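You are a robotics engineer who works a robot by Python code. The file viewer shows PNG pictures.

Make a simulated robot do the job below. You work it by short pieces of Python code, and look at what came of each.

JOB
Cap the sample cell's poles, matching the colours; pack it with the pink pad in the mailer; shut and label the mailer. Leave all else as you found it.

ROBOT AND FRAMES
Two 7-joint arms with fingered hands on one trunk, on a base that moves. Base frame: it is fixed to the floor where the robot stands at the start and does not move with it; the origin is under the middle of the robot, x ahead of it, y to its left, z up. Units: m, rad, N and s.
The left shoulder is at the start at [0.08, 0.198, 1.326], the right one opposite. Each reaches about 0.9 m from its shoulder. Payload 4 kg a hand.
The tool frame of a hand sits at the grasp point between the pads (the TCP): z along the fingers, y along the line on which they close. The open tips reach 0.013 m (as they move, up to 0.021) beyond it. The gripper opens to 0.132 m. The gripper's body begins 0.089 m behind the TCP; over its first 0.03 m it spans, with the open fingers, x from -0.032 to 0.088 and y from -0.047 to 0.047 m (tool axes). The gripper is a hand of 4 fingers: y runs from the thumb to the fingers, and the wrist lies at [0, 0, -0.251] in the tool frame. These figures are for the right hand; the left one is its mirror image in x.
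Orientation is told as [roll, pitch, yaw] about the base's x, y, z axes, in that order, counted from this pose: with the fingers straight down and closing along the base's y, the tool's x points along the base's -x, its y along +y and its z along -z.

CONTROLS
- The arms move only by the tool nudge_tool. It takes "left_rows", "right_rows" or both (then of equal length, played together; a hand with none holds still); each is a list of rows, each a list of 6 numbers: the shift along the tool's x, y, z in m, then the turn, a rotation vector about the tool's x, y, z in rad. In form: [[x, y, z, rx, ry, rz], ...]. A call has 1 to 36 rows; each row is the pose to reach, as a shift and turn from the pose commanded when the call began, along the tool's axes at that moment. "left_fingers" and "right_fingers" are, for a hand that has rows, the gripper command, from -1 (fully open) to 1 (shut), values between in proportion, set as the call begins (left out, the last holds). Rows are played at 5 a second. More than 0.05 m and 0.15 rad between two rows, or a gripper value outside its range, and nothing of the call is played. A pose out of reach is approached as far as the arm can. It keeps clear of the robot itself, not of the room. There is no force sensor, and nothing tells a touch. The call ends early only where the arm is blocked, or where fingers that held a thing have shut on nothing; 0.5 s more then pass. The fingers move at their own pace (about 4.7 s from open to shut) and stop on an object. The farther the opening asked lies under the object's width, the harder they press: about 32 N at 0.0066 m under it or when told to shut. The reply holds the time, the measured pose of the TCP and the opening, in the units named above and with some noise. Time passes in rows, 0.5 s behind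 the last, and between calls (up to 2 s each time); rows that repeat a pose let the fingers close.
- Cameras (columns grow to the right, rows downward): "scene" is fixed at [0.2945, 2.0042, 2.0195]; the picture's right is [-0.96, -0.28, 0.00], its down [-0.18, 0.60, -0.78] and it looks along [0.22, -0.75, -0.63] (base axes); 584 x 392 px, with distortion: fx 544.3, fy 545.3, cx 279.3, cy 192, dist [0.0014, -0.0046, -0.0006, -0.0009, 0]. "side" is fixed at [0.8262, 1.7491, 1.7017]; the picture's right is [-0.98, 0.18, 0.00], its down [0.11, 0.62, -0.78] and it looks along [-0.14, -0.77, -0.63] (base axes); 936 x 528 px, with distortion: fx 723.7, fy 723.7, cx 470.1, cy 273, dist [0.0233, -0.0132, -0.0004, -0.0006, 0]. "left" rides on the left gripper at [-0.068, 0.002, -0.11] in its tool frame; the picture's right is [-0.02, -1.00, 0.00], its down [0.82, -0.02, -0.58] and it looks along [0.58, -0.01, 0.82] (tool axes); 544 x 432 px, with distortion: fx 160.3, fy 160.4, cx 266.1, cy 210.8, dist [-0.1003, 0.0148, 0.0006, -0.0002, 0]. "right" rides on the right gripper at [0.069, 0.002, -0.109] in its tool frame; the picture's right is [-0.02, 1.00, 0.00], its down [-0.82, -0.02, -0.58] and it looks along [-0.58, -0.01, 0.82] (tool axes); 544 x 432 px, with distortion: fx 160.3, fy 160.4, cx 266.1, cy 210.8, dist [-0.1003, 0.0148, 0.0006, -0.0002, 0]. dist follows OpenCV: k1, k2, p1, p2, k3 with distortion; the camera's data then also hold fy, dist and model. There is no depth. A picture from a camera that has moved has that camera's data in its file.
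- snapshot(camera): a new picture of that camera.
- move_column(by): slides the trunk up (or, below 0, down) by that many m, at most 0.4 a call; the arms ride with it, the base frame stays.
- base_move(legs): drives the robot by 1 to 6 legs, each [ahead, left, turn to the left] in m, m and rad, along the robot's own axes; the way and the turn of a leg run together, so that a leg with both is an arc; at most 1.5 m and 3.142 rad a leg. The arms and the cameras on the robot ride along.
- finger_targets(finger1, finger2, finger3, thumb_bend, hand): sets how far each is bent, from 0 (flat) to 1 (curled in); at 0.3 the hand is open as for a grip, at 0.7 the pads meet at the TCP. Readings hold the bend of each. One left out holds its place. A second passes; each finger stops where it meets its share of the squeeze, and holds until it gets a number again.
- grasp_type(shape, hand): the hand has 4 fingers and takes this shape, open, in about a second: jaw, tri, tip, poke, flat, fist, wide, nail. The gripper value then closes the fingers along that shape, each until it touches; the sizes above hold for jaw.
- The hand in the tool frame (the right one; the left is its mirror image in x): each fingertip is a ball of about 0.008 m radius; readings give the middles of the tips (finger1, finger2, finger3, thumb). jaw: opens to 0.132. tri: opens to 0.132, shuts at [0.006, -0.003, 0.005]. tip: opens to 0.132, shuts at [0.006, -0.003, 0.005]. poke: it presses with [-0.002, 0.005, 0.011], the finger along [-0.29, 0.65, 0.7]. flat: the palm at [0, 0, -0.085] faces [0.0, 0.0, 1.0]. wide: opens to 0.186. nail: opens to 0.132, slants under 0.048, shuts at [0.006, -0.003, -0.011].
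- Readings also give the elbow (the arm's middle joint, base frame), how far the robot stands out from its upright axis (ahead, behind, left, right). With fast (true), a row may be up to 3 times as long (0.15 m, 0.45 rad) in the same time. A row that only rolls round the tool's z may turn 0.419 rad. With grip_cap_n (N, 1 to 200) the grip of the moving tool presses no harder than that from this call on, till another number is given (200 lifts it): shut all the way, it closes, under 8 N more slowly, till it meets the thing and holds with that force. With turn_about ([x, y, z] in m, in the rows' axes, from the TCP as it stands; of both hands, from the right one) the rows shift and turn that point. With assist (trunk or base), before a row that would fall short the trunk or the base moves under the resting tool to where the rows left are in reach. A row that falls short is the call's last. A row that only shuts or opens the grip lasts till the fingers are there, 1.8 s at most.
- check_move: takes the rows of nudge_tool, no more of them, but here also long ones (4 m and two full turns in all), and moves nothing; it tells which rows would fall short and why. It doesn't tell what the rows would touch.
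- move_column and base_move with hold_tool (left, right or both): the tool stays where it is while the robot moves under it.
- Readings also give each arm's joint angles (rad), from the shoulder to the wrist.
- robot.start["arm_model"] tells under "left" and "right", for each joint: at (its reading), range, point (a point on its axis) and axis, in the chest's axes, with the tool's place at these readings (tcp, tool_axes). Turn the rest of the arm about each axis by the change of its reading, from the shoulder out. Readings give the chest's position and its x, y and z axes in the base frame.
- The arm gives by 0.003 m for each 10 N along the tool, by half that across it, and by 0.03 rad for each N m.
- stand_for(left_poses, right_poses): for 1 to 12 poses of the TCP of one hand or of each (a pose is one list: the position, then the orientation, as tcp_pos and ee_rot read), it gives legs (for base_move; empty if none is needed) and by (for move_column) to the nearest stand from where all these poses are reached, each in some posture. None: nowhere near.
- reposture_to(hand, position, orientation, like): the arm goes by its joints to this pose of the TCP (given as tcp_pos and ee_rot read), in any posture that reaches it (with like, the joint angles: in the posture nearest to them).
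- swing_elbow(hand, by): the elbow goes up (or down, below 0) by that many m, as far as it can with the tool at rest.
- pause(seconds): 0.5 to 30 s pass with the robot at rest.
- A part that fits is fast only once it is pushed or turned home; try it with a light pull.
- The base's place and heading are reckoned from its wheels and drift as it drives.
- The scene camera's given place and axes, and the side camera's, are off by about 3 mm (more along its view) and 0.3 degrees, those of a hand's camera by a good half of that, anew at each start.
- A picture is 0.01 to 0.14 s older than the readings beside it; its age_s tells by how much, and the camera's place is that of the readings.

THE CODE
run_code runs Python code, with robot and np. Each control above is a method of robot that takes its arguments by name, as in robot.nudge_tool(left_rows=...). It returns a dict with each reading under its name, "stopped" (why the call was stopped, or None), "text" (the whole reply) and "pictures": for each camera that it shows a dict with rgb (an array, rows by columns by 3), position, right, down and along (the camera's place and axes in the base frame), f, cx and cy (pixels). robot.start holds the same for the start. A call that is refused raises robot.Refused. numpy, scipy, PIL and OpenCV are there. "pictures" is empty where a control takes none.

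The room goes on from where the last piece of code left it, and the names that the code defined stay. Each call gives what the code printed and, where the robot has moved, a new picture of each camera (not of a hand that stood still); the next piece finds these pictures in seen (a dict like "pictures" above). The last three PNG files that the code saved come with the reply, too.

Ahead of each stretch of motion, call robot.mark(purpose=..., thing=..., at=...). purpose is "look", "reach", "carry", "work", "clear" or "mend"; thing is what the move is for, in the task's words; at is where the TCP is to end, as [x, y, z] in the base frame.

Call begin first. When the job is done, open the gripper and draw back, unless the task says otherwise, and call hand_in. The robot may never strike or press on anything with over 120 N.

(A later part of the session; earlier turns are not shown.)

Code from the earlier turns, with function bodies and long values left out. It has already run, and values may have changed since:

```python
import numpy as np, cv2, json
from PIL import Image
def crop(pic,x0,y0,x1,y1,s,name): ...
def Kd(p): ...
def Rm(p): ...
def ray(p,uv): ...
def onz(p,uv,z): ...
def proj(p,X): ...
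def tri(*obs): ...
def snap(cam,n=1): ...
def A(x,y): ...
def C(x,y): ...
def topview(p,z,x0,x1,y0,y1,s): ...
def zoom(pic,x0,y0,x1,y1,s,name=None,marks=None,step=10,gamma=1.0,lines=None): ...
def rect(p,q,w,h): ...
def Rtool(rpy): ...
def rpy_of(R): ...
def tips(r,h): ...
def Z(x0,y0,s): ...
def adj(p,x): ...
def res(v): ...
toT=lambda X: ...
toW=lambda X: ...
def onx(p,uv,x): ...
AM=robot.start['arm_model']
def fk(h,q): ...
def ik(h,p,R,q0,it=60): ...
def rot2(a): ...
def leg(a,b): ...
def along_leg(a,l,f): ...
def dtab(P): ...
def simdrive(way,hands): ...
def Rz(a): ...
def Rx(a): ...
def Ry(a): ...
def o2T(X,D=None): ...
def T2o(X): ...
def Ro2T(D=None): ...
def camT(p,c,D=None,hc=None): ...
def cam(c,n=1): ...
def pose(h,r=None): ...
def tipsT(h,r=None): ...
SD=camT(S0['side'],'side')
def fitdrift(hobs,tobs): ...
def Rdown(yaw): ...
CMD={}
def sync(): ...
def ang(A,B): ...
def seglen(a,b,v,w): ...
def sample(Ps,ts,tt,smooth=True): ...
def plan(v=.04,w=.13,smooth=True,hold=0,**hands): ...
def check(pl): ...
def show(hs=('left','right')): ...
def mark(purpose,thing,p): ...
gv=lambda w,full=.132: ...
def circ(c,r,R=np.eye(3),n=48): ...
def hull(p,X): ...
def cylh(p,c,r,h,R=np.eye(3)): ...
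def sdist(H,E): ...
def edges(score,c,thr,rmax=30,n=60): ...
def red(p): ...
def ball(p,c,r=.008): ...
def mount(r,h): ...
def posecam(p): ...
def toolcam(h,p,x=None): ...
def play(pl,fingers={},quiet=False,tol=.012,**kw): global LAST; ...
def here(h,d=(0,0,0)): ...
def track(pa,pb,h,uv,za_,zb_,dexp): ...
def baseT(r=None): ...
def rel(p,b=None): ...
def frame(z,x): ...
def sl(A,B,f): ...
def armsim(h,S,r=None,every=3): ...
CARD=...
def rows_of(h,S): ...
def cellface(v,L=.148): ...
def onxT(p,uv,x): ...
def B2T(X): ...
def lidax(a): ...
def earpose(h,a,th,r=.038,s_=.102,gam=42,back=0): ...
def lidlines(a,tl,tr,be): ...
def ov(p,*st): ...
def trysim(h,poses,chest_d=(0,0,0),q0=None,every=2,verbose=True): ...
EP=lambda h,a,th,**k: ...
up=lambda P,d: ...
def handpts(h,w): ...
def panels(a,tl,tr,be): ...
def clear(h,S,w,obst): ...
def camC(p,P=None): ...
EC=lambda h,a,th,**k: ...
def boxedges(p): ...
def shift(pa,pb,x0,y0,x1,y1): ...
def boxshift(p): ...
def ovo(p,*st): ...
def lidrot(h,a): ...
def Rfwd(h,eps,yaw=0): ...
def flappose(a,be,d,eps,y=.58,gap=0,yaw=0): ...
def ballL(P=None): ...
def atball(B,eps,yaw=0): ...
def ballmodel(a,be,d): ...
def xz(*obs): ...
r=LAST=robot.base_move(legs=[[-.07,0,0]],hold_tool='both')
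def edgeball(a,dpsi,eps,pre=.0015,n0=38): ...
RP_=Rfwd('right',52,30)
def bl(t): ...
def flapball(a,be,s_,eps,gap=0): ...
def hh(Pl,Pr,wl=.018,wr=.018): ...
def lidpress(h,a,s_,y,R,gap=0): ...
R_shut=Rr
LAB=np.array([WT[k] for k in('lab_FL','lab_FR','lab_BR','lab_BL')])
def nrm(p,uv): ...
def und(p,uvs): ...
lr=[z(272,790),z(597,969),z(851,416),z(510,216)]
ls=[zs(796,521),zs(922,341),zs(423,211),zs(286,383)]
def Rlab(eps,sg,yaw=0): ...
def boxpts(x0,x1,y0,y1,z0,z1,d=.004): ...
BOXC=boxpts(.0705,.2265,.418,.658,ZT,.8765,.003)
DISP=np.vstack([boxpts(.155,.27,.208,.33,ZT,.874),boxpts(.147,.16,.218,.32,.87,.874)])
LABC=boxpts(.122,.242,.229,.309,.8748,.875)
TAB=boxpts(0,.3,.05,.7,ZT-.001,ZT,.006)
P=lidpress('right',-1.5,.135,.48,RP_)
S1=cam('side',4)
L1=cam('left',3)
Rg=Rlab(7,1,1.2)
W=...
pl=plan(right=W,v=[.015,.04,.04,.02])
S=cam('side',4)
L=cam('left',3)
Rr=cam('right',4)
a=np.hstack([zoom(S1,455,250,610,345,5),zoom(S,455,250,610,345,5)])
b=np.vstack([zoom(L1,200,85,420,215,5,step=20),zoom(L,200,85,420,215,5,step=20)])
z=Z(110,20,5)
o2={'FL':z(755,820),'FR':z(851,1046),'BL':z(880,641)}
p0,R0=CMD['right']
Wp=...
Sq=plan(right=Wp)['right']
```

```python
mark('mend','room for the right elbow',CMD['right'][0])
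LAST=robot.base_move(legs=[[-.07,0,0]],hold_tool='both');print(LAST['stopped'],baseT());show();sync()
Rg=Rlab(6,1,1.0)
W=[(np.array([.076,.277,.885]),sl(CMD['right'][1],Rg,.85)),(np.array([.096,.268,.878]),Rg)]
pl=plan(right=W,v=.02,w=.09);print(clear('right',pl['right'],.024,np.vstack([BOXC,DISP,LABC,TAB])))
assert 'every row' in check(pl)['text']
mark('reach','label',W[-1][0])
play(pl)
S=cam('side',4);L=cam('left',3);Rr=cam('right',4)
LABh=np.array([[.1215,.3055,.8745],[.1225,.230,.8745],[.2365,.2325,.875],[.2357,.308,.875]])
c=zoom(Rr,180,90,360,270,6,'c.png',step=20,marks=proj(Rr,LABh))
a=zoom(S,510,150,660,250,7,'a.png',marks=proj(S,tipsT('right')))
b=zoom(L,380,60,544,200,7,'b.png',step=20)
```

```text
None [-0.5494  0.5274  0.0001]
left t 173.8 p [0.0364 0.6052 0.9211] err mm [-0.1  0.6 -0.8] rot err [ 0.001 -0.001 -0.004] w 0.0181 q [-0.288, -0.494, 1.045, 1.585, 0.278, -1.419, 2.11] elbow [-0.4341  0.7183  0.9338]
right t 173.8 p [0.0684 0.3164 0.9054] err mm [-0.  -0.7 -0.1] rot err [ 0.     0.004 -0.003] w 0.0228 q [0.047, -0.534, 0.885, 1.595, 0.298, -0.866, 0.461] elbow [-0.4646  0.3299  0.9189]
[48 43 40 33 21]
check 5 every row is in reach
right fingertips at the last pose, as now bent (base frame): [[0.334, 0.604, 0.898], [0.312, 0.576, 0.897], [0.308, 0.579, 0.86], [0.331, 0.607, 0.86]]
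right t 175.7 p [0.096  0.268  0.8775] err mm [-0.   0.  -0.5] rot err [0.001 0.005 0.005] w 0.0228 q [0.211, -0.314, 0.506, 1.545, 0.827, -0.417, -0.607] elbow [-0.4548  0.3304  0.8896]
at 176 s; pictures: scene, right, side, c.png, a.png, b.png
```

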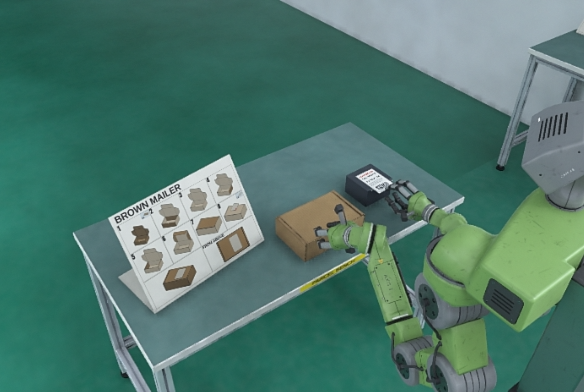

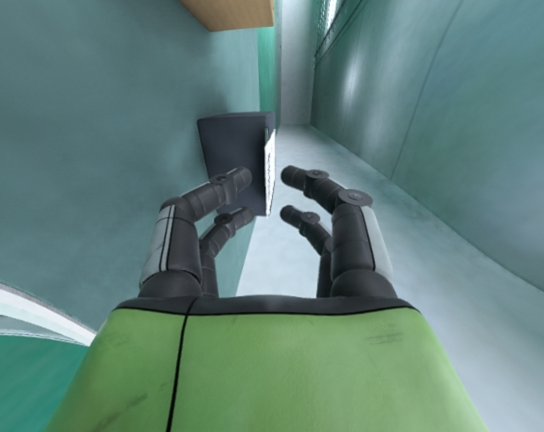

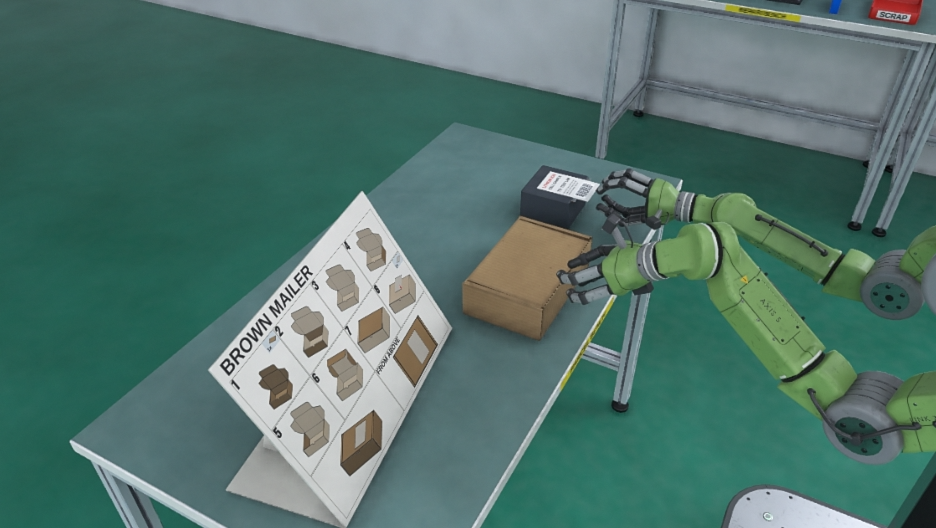

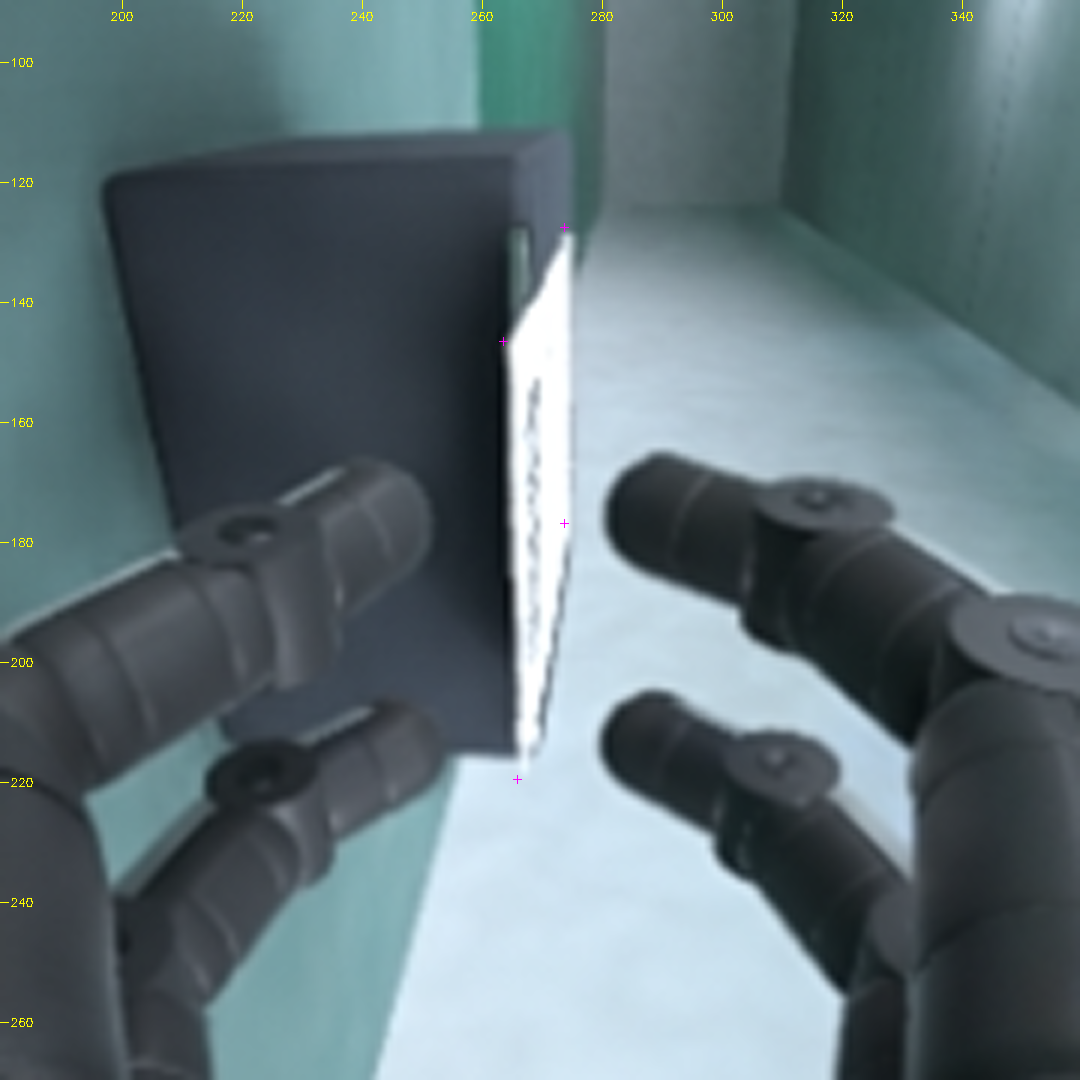

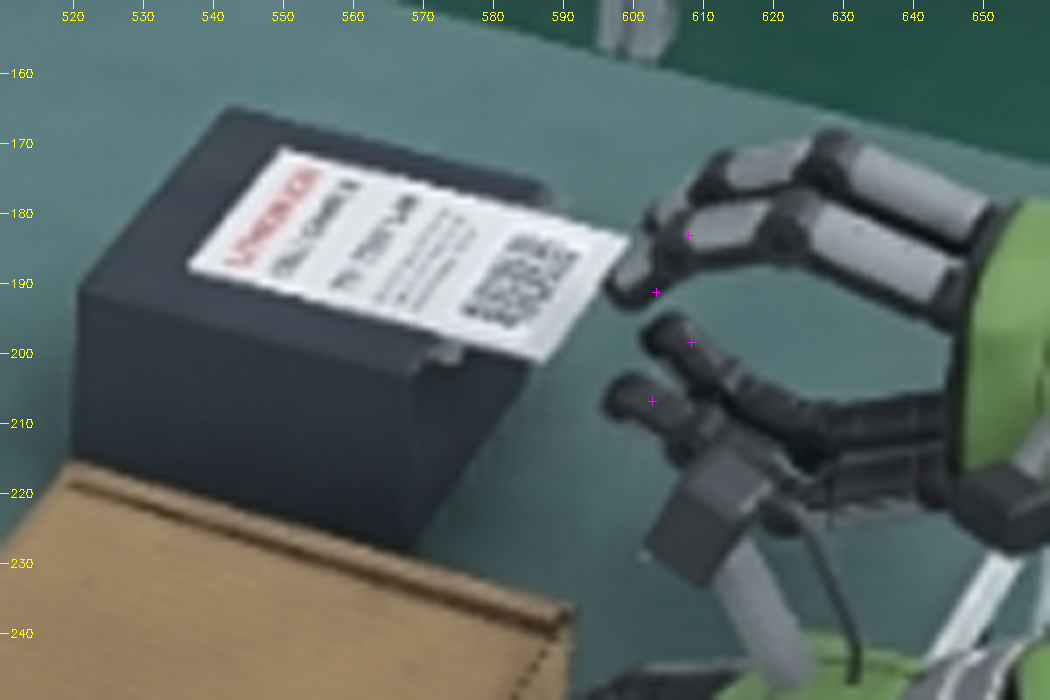

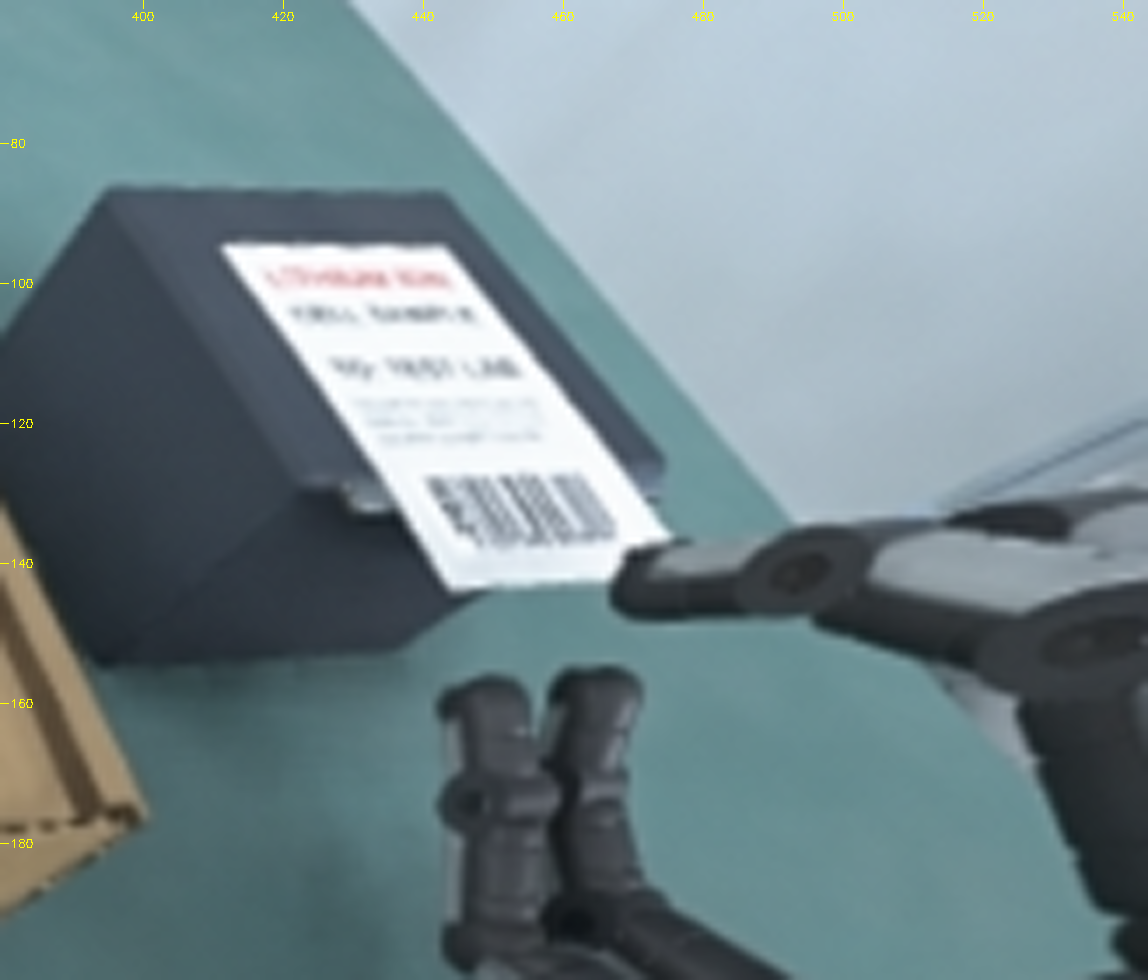

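```python
def atpinch(B,R): return np.array(B,float)-R@[0,0,.005],R
PG=atpinch([.131,.2685,.8748],Rlab(2,1,1.0))
pl=plan(right=[PG],v=.012,hold=1)
mark('reach','label',PG[0])
play(pl,fingers={'right':gv(.014,.186)})
Rr=cam('right',3);S=cam('side',4);L=cam('left',3)
c=zoom(Rr,180,90,360,270,6,'c.png',step=20)
a=zoom(S,510,150,660,250,7,'a.png')
b=zoom(L,380,60,544,200,7,'b.png',step=20)
```

```text
right t 176.9 p [0.1254 0.27   0.8767] err mm [-0.6  1.6  1.7] rot err [ 0.003 -0.001  0.005] w 0.0144 q [0.19, -0.15, 0.346, 1.496, 1.031, -0.309, -0.862] elbow [-0.429   0.3228  0.8836]
at 177 s; pictures: scene, right, side, c.png, a.png, b.png
```

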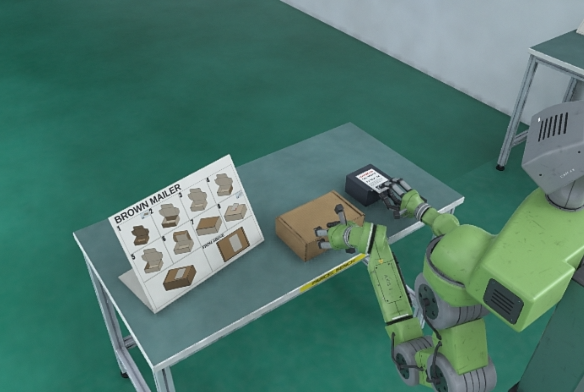

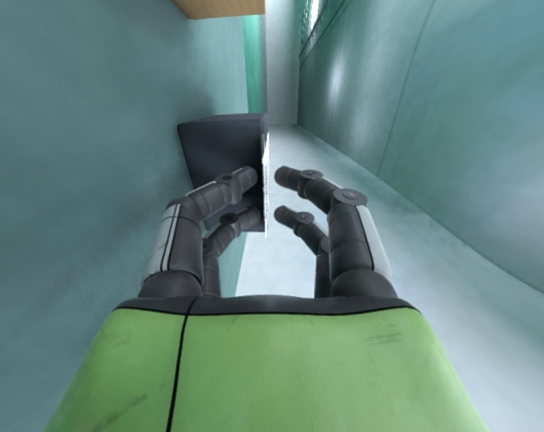

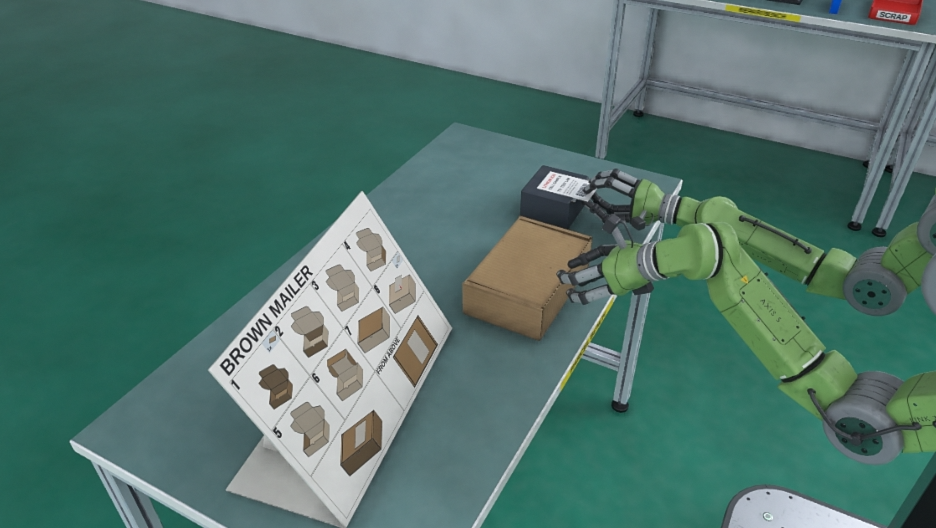

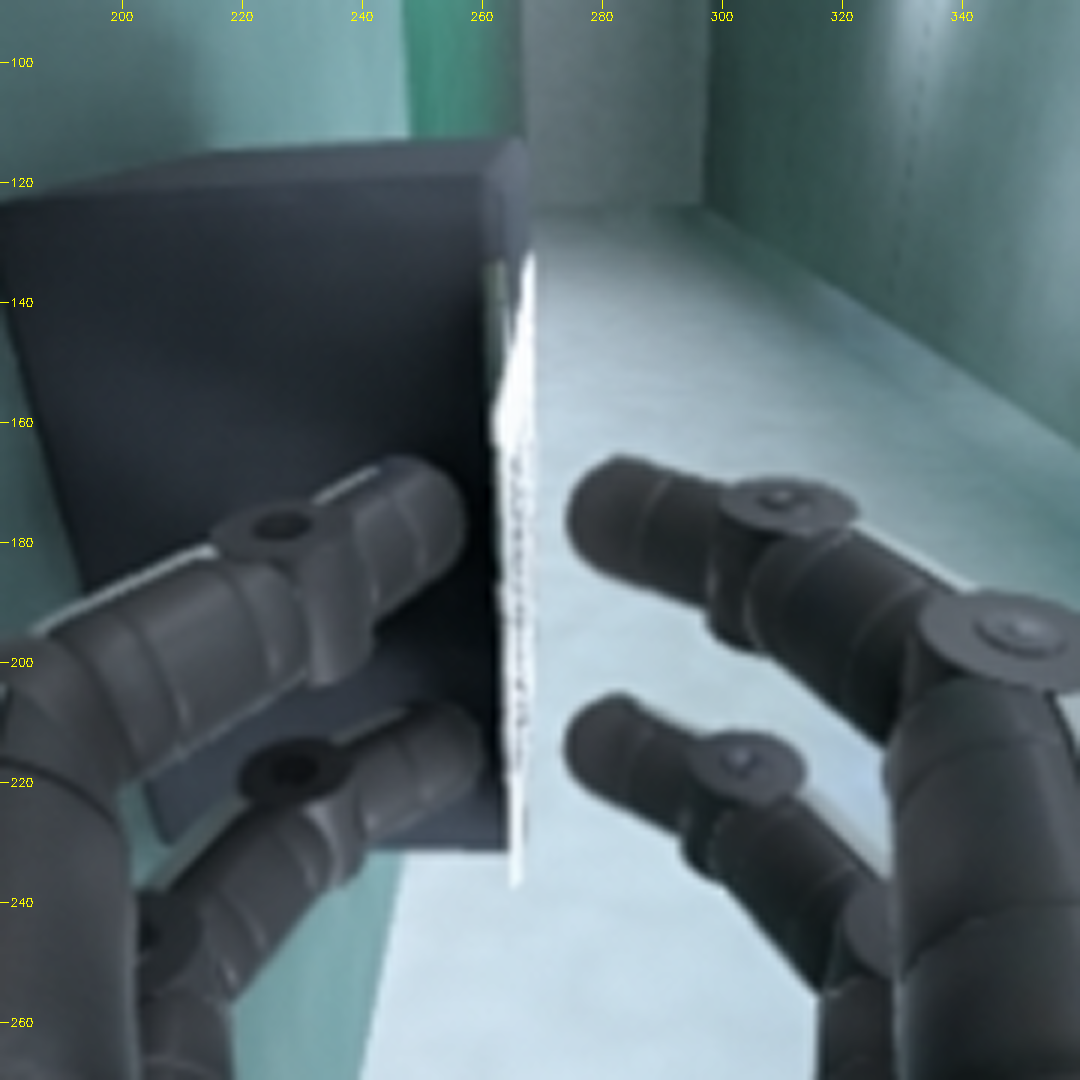

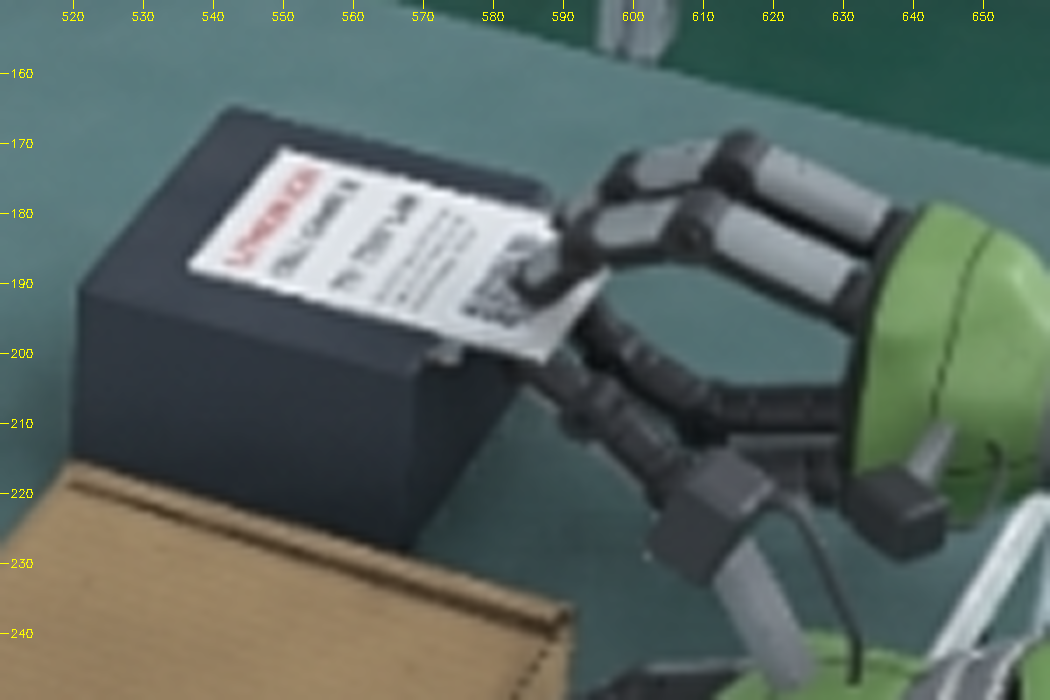

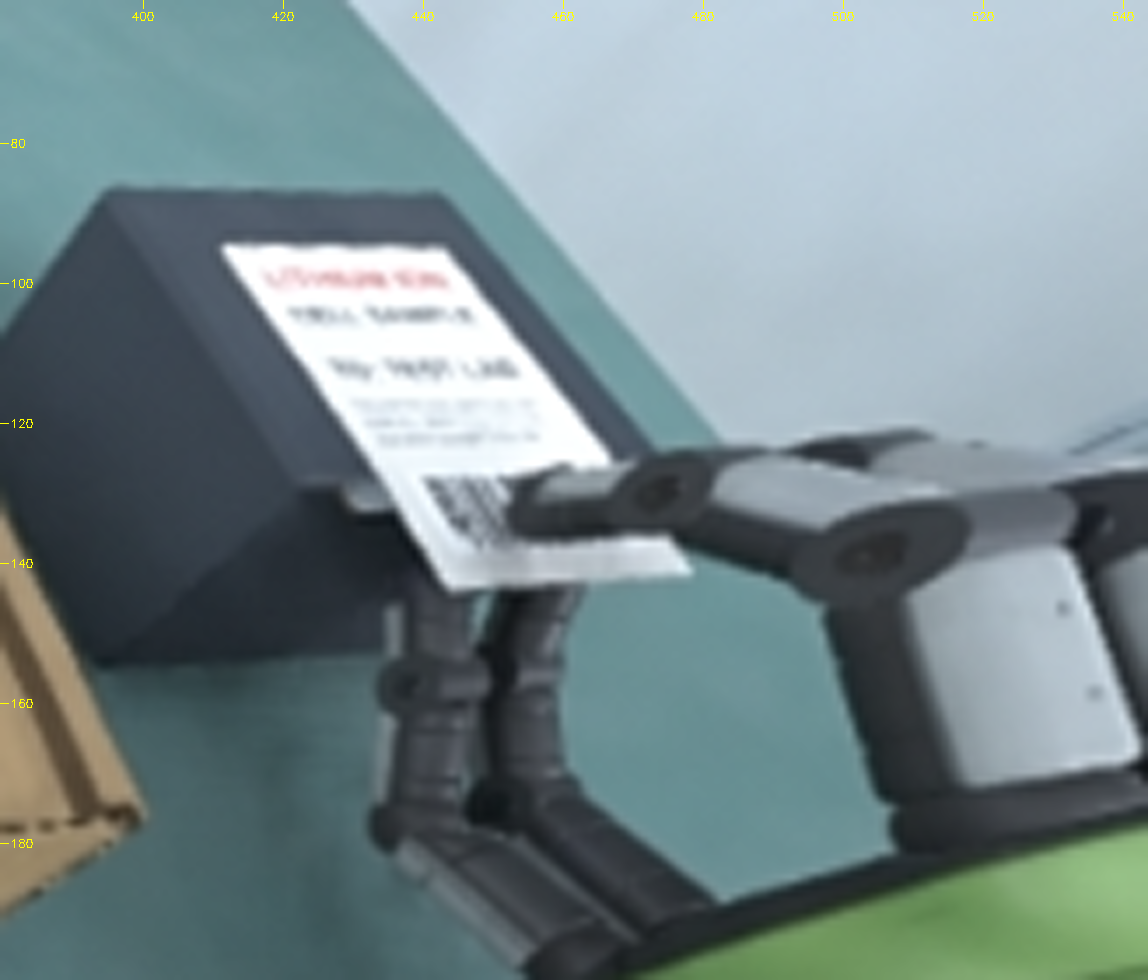

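```python
PG=atpinch([.131,.2682,.8737],Rlab(2,1,1.0))
play({'right':[PG]*4},fingers={'right':1},grip_cap_n=12)
print(LAST['right_fingertips'],LAST['right_bend'])
L0=cam('left',3);R0_=cam('right',3);S0_=cam('side',3);PGm=pose('right')
def peel(t,back): 
    e=np.radians(t);return atpinch([.234-.103*np.cos(e)-back,.2682-back*.017,.8737+.103*np.sin(e)],Rlab(max(2,t),1,1.0))
Sq=[peel(t,b) for t,b in((1,.0005),(2.5,.002),(4.5,.004),(7,.007),(9,.010))]
mark('work','label: peel it off the dispenser',Sq[-1][0])
play({'right':Sq})
Rr=cam('right',3);S=cam('side',4);L=cam('left',3)
Image.fromarray(np.hstack([zoom(p,200,90,340,270,5,step=20) for p in(R0_,Rr)])).save('c.png')
Image.fromarray(np.vstack([zoom(p,510,150,660,230,7) for p in(S0_,S)])).save('a.png')
Image.fromarray(np.vstack([zoom(p,380,75,544,165,7,step=20) for p in(L0,L)])).save('b.png')
```

```text
right t 178.2 p [0.1257 0.2706 0.8751] err mm [-0.3  2.5  1.2] rot err [0.003 0.001 0.005] w 0.0001 q [0.19, -0.145, 0.34, 1.496, 1.038, -0.305, -0.873] elbow [-0.4273  0.3243  0.8834]
[[0.0187, 0.0068, 0.0033], [-0.0174, 0.0058, 0.0045], [-0.018, -0.0049, 0.0038], [0.0182, -0.0048, 0.0054]] [0.71, 0.71, 0.71, 0.7]
right t 179.6 p [0.1154 0.2701 0.8921] err mm [-1.9  2.1  1.5] rot err [-0.     0.001  0.005] w 0.0001 q [0.195, -0.295, 0.62, 1.468, 0.668, -0.504, -0.401] elbow [-0.4302  0.3216  0.8988]
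at 180 s; pictures: scene, right, side, c.png, a.png, b.png
```

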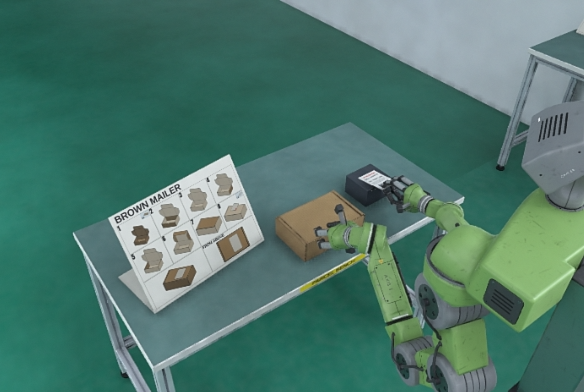

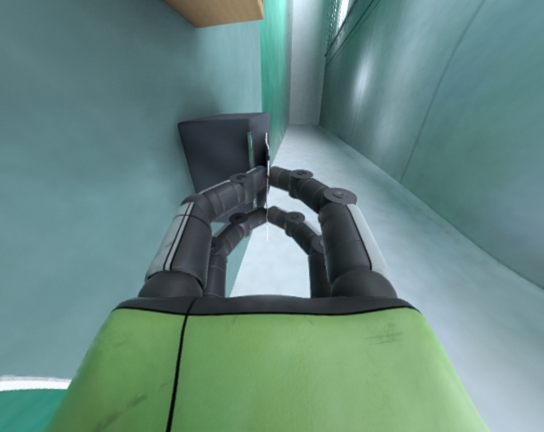

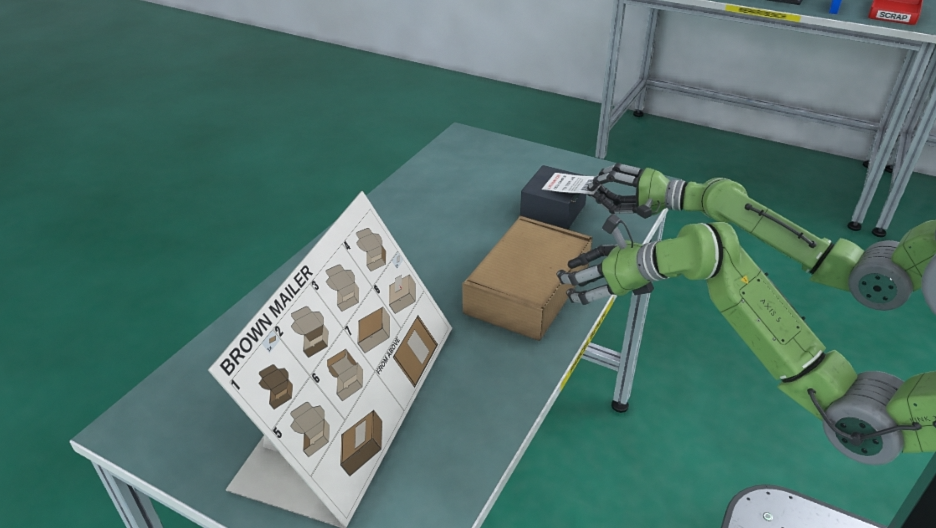

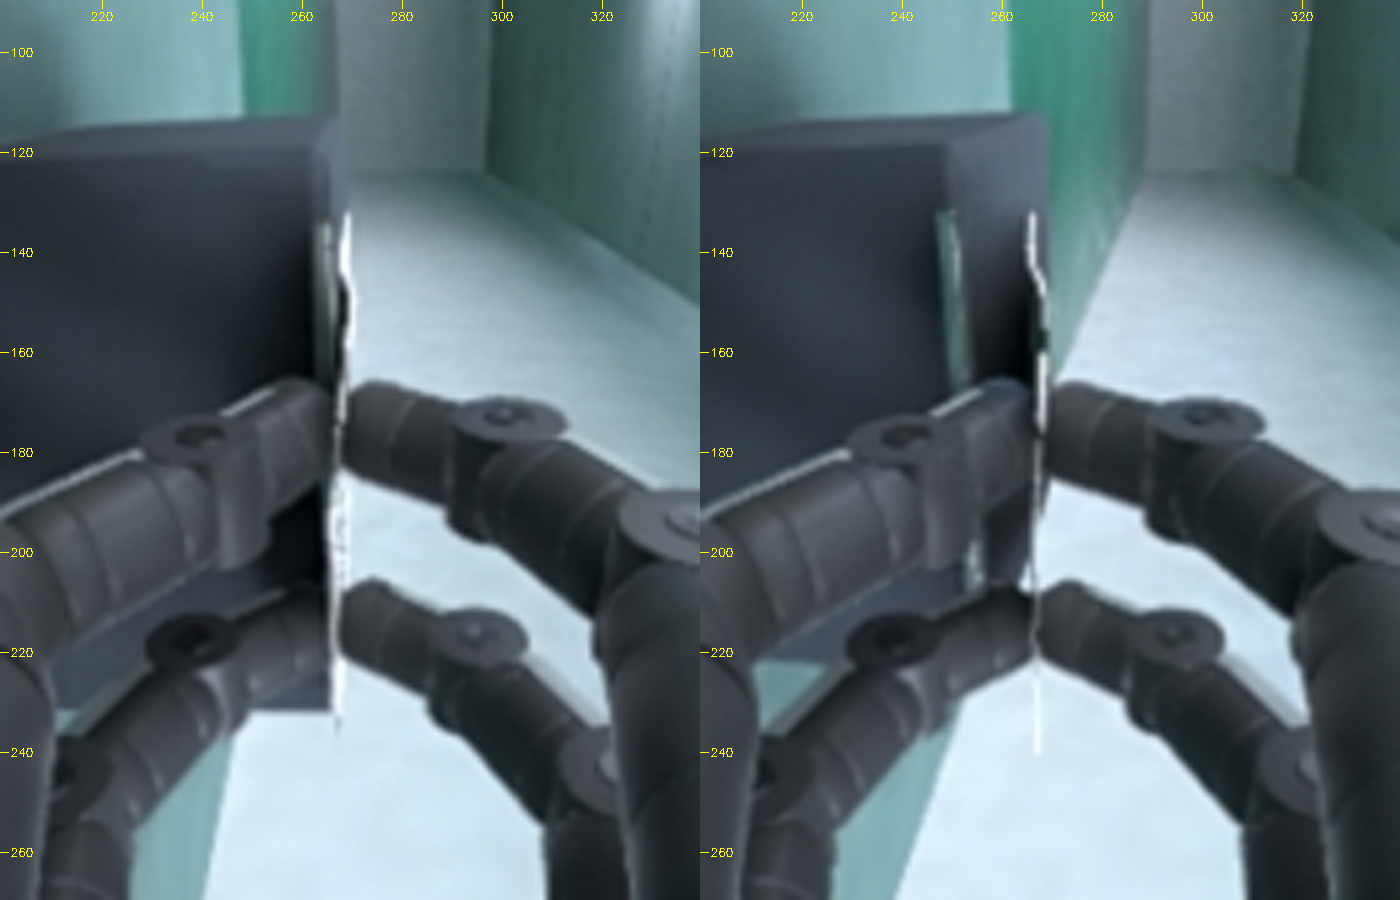

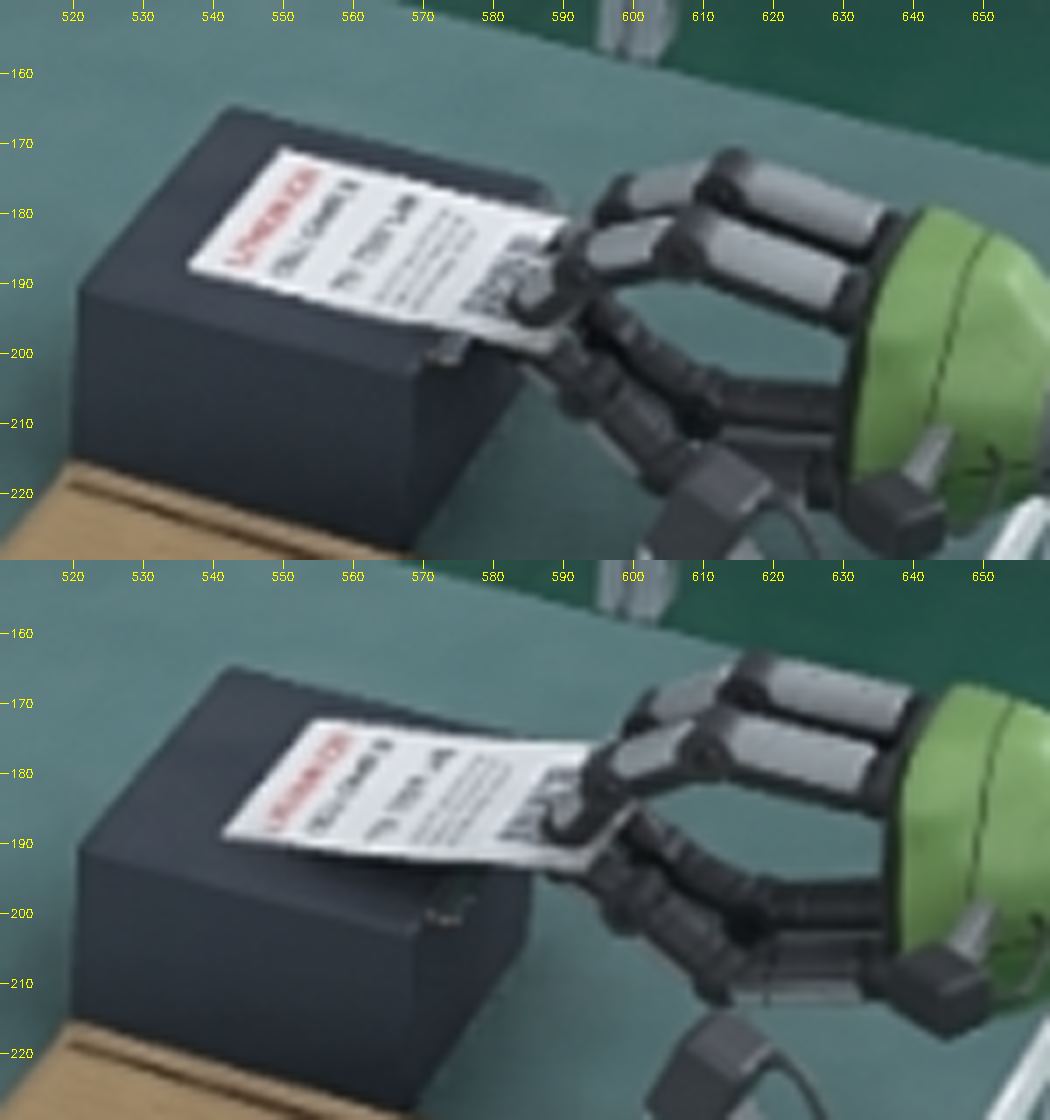

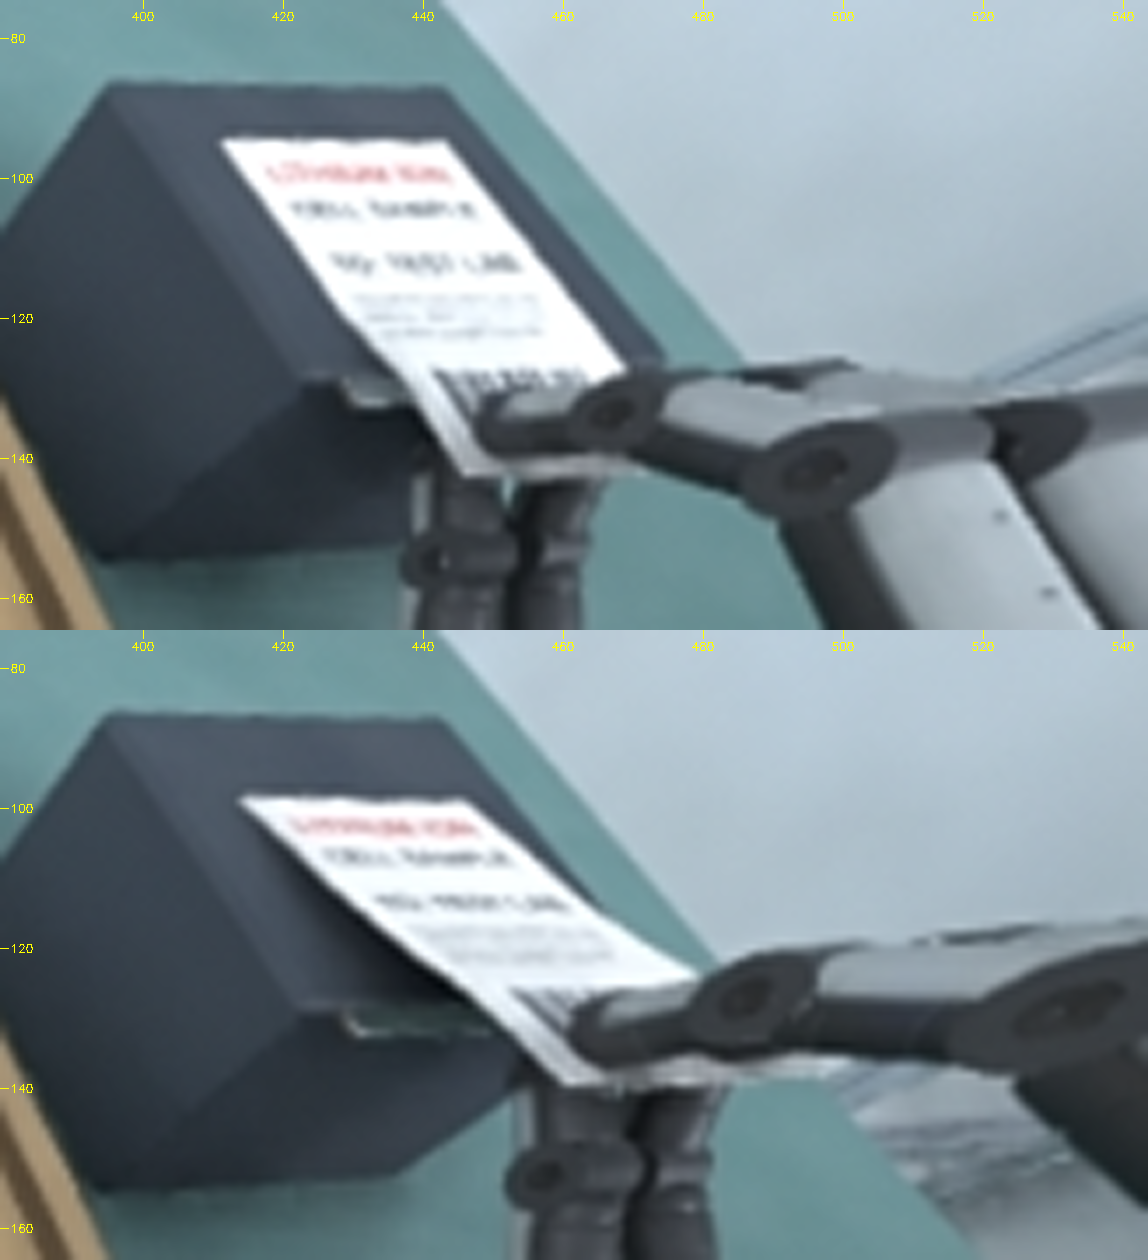

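```python
RPIN=Rfwd('left',55,-55)
def lowL(B,R=RPIN): return np.array(B,float)-R@[.018,0,.005],R
PLACE=atpinch([.102,.518,.912],Rlab(21,1,0))
PIN=lowL([.183,.518,.884])
print('hands',hh(PIN,PLACE,.018,.01),clear('left',[PIN],.018,CARD))
HOV=lowL([.165,.615,.925])
p0,R0=CMD['right'];q0,Q0=CMD['left']
pl=plan(right=[atpinch([.112,.272,.92],Rlab(12,1,.8)),atpinch([.104,.295,.952],Rlab(14,1,.5))],left=[((q0+HOV[0])/2+[0,0,.012],sl(Q0,RPIN,.5)),HOV],v=.025,w=.12)
print(len(pl['left']),clear('left',pl['left'],.018,np.vstack([BOXC])),clear('left',pl['left'],.018,CARD))
print(check(pl)['text'][:30]);print(check({'left':pl['left']+[PIN]})['text'][:30]);trysim('left',pl['left']+[PIN]);
```

```text
hands 0.009076064014788103 [154]
8 [33 35 39 41 41 42 41 41] [208 198 186 172 156 141 126 108]
check 8 every row is in reach
left fingertips at the last pose, as now bent (base frame): [[0.614, 0.777, 0.947], [0.617, 0.806, 0.926], [0.583, 0.811, 0.926], [0.58, 0.781, 0.947]]
right fingertips at the last pose, as now bent (base frame): [[0.354, 0.623, 0.96], [0.33, 0.596, 0.959], [0.328, 0.598, 0.949], [0.353, 0.625, 0.949]]
every row is in reach
left fin
check 9 every row is in reach
left fingertips at the last pose, as now bent (base frame): [[0.562, 0.693, 0.906], [0.566, 0.722, 0.885], [0.532, 0.726, 0.885], [0.529, 0.697, 0.906]]
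every row is in reach
left fin
left 0 [-0.22 -0.41  1.08  1.5   0.44 -1.5   1.98] 0.0 [-0.41  0.71  0.94]
left 2 [-0.11 -0.21  1.11  1.28  0.72 -1.66  1.78] 0.0 [-0.35  0.71  0.97]
left 4 [-0.05  0.05  1.06  1.02  0.93 -1.79  1.61] 0.0 [-0.29  0.72  1.  ]
left 6 [-0.01  0.37  0.92  0.74  1.06 -1.88  1.43] 0.0 [-0.24  0.72  1.04]
left 8 [-0.17  0.7   0.58  0.54  0.92 -1.65  1.29] 0.0 [-0.19  0.68  1.07]
at 180 s; pictures: scene, side
```

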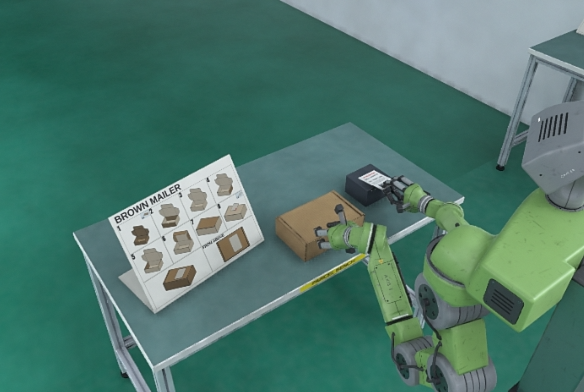

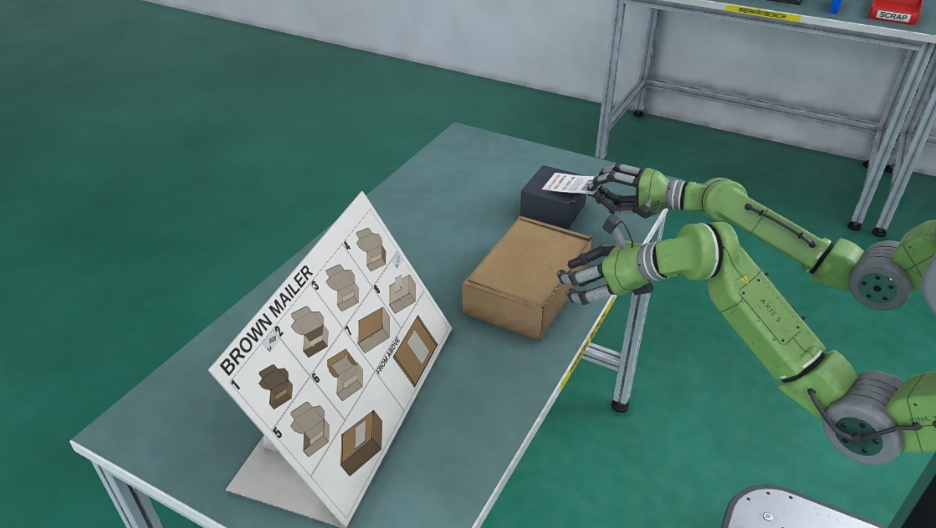

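```python
for e,yw in[(55,-70),(50,-75),(48,-85),(55,-90),(45,-70),(45,-90)]:
    R=Rfwd('left',e,yw);P=lowL([.183,.526,.884],R)
    q=trysim('left',pl['left']+[P],verbose=False)[-1]
    print(e,yw,round(hh(P,PLACE,.004,.01),4),clear('left',[P,lowL([.17,.60,.92],R)],.004,CARD),np.round(q,2),check({'left':[lowL([.17,.60,.92],R),P]})['text'][:25])
```

```text
check 2 every row is in reach
left fingertips at the last pose, as now bent (base frame): [[0.559, 0.696, 0.906], [0.57, 0.724, 0.885], [0.539, 0.736, 0.885], [0.528, 0.709, 0.906]]
55 -70 0.01 [146 110] [-0.12  0.9   0.41  0.41  1.07 -1.72  1.    0.  ] every row is in reach
lef
check 2 every row is in reach
left fingertips at the last pose, as now bent (base frame): [[0.557, 0.698, 0.909], [0.569, 0.722, 0.885], [0.539, 0.738, 0.885], [0.527, 0.713, 0.908]]
50 -75 0.0112 [138 107] [-0.08  0.94  0.34  0.38  1.18 -1.72  0.86  0.  ] every row is in reach
lef
check 2 every row is in reach
left fingertips at the last pose, as now bent (base frame): [[0.552, 0.699, 0.909], [0.568, 0.72, 0.885], [0.541, 0.74, 0.885], [0.525, 0.719, 0.909]]
48 -85 0.0174 [129 107] [-0.06  1.38 -0.21  0.33  1.25 -1.69  0.58  0.  ] every row is in reach
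lef
check 2 left hand would fall short: row 2 (row 2: the arm is stretched; short by 0.049 m and 0.0 rad; no clear posture reaches the last pose from here; it does with the base 0.1 m ahead and 0.0 to the left; it does with the tool turned by [-0.14, -0.157, 0.157] rad about the base axes; with assist the robot looks for a place from which the rows are in reach)
left fingertips at the last pose, as now bent (base frame): [[0.547, 0.697, 0.906], [0.567, 0.719, 0.885], [0.542, 0.741, 0.885], [0.522, 0.72, 0.906]]
55 -90 0.0188 [138 112] [-0.1   1.48 -0.26  0.26  1.12 -1.71  0.55  0.02] left hand would fall shor
check 2 every row is in reach
left fingertips at the last pose, as now bent (base frame): [[0.561, 0.7, 0.911], [0.57, 0.724, 0.885], [0.539, 0.736, 0.885], [0.529, 0.713, 0.911]]
45 -70 0.0096 [135 105] [-0.07  0.77  0.46  0.49  1.22 -1.67  0.91  0.  ] every row is in reach
lef
check 2 left hand would fall short: row 2 (row 2: the arm is stretched; short by 0.063 m and 0.0 rad; no clear posture reaches the last pose from here; it does with the base 0.1 m ahead and 0.0 to the left; it does with the tool turned by [0.105, -0.436, 0.262] rad about the base axes; with assist the robot looks for a place from which the rows are in reach)
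left fingertips at the last pose, as now bent (base frame): [[0.55, 0.7, 0.911], [0.567, 0.719, 0.885], [0.542, 0.741, 0.885], [0.525, 0.722, 0.911]]
45 -90 0.0192 [115 102] [-0.05  1.47 -0.27  0.22  1.29 -1.7   0.44  0.02] left hand would fall shor
at 180 s; pictures: scene, side
```

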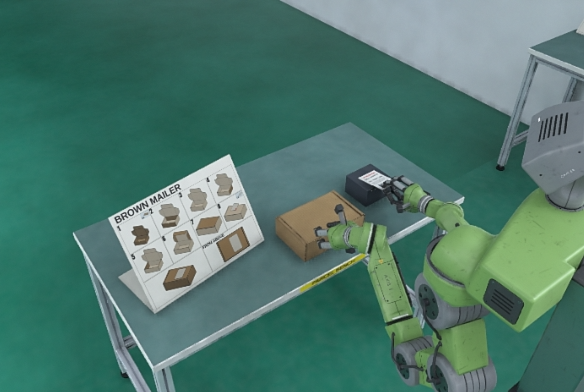

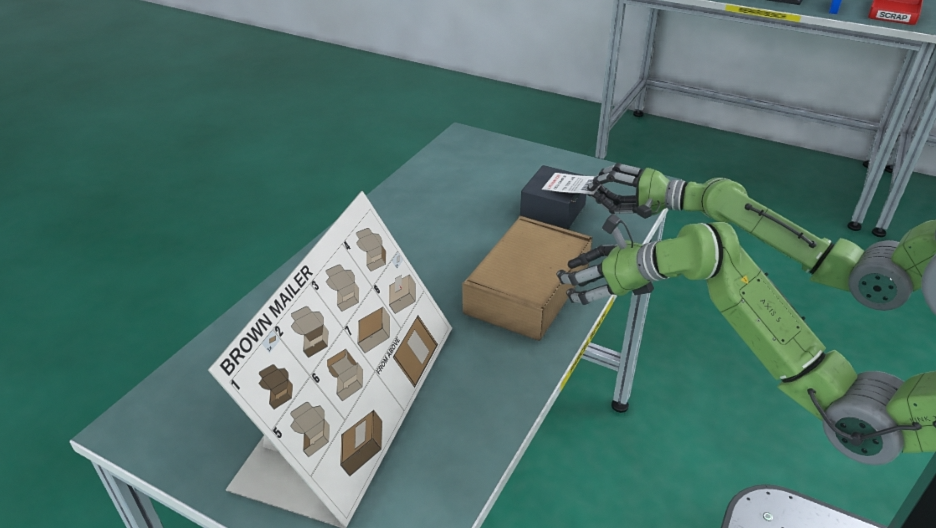

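```python
res=[]
for e in(45,55,62,70):
  for yw in(-30,-45,-60,-75):
    for ro in(-90,-45,0,45,90):
        R=Rfwd('left',e,yw)@Rz(np.radians(ro))
        t=np.array([[x,y,.005] for x in(-.018,.018) for y in(-.009,.009)])@R.T
        lo=t[t[:,2]<t[:,2].min()+.001].mean(0)
        P=(np.array([.186,.524,.884])-lo,R)
        H=handpts('left',.002);zz=(P[0]+H[:,:3]@R.T)[:,2]-H[:,3]
        q=trysim('left',pl['left']+[P],verbose=False)[-1]
        res.append((round(float(hh(P,PLACE,.002,.01)),4),e,yw,ro,round(float(zz[H[:,2]<0].min()-.876),4),np.round(q,2)))
for r_ in sorted(res,key=lambda r:-r[0]):
    if r_[-1][3]>.42 and r_[0]>.01: print(r_)
```

```text
(0.0267, 55, -45, -45, 0.0058, array([-0.18,  0.63,  0.73,  0.45,  0.8 , -1.54,  2.2 ,  0.  ]))
(0.0265, 45, -60, -45, 0.0022, array([-0.09,  0.64,  0.66,  0.44,  1.09, -1.53,  1.81,  0.  ]))
(0.0199, 62, -30, 0, 0.0139, array([-0.26,  0.7 ,  0.64,  0.49,  0.61, -1.62,  1.8 ,  0.  ]))
(0.0197, 45, -45, -45, 0.0022, array([-0.14,  0.44,  0.8 ,  0.59,  0.88, -1.41,  2.09,  0.  ]))
(0.0185, 70, -30, 45, 0.0108, array([-0.28,  0.96,  0.37,  0.43,  0.61, -1.72,  1.07,  0.  ]))
(0.0177, 45, -75, 90, -0.0014, array([-0.05,  0.94,  0.18,  0.57,  1.28, -1.73, -0.72,  0.  ]))
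(0.0175, 70, -45, 45, 0.0108, array([-0.25,  1.01,  0.31,  0.43,  0.71, -1.74,  0.8 ,  0.  ]))
(0.0172, 62, -45, 0, 0.0139, array([-0.21,  0.77,  0.56,  0.46,  0.76, -1.66,  1.51,  0.  ]))
(0.0163, 70, -45, 90, 0.0091, array([-0.24,  0.98,  0.25,  0.56,  0.75, -1.81,  0.04,  0.  ]))
(0.0152, 70, -60, 90, 0.0091, array([-0.21,  1.12,  0.11,  0.49,  0.82, -1.81, -0.26,  0.  ]))
(0.0135, 62, -45, 45, 0.0082, array([-0.22,  0.78,  0.48,  0.59,  0.78, -1.72,  0.77,  0.  ]))
(0.0131, 62, -60, 45, 0.0082, array([-0.19,  0.9 ,  0.37,  0.53,  0.91, -1.76,  0.5 ,  0.  ]))
(0.0123, 55, -60, 0, 0.0127, array([-0.14,  0.77,  0.52,  0.49,  0.98, -1.67,  1.18,  0.  ]))
(0.012, 55, -30, -45, 0.0058, array([-0.23,  0.52,  0.81,  0.51,  0.61, -1.49,  2.5 ,  0.  ]))
(0.0112, 70, -30, 90, 0.0091, array([-0.27,  0.91,  0.33,  0.58,  0.65, -1.8 ,  0.32,  0.  ]))
(0.0102, 55, -60, 45, 0.0058, array([-0.15,  0.76,  0.45,  0.62,  0.99, -1.72,  0.45,  0.  ]))
(0.0102, 55, -75, 90, 0.0029, array([-0.1 ,  1.05,  0.13,  0.53,  1.12, -1.78, -0.63,  0.  ]))
at 180 s; pictures: none, as the robot has not moved
```

```python
RPIN=Rfwd('left',63,-26)
def lowL(B,R=None):
    R=RPIN if R is None else R;return np.array(B,float)-R@[.018,0,.005],R
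PIN=lowL([.183,.520,.884]);print('hands',hh(PIN,PLACE,.018,.01))
HOV=lowL([.183,.60,.93])
pl=plan(right=[atpinch([.112,.272,.92],Rlab(12,1,.8)),atpinch([.104,.295,.952],Rlab(14,1,.5))],left=[((q0+HOV[0])/2+[0,0,.012],sl(Q0,RPIN,.5)),HOV],v=.025,w=.12)
print(len(pl['left']),clear('left',pl['left'],.018,np.vstack([BOXC,CARD])))
assert 'every row' in check({'left':pl['left']+[PIN]})['text'] and 'every row' in check(pl)['text']
mark('carry','label',PLACE[0])
play(pl)
Rr=cam('right',3);S=cam('side',4);L=cam('left',3)
zoom(Rr,160,70,340,270,5,'c.png',step=20);zoom(S,490,130,660,260,7,'a.png');zoom(L,160,20,544,320,3,'b.png',step=20);
```

```text
hands 0.017527717542976627
7 [33 37 42 44 45 45 46]
check 8 every row is in reach
left fingertips at the last pose, as now bent (base frame): [[0.578, 0.702, 0.902], [0.566, 0.732, 0.885], [0.535, 0.719, 0.885], [0.547, 0.69, 0.902]]
check 7 every row is in reach
left fingertips at the last pose, as now bent (base frame): [[0.631, 0.762, 0.948], [0.619, 0.792, 0.931], [0.588, 0.779, 0.931], [0.6, 0.749, 0.948]]
right fingertips at the last pose, as now bent (base frame): [[0.354, 0.623, 0.96], [0.33, 0.596, 0.959], [0.328, 0.598, 0.949], [0.353, 0.625, 0.949]]
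right t 182.3 p [0.098  0.2952 0.9552] err mm [-1.1  0.2  2. ] rot err [-0.002 -0.006  0.004] w 0.0001 q [0.117, -0.422, 0.85, 1.587, 0.412, -0.805, 0.019] elbow [-0.4388  0.329   0.9177]
left t 182.3 p [0.1961 0.595  0.9439] err mm [0.7 1.1 1.3] rot err [-0.001  0.001 -0.001] w 0.0181 q [-0.14, 0.625, 0.813, 0.527, 0.716, -1.827, 1.859] elbow [-0.2025  0.689   1.0847]
at 182 s; pictures: scene, right, left, side, c.png, a.png, b.png
```

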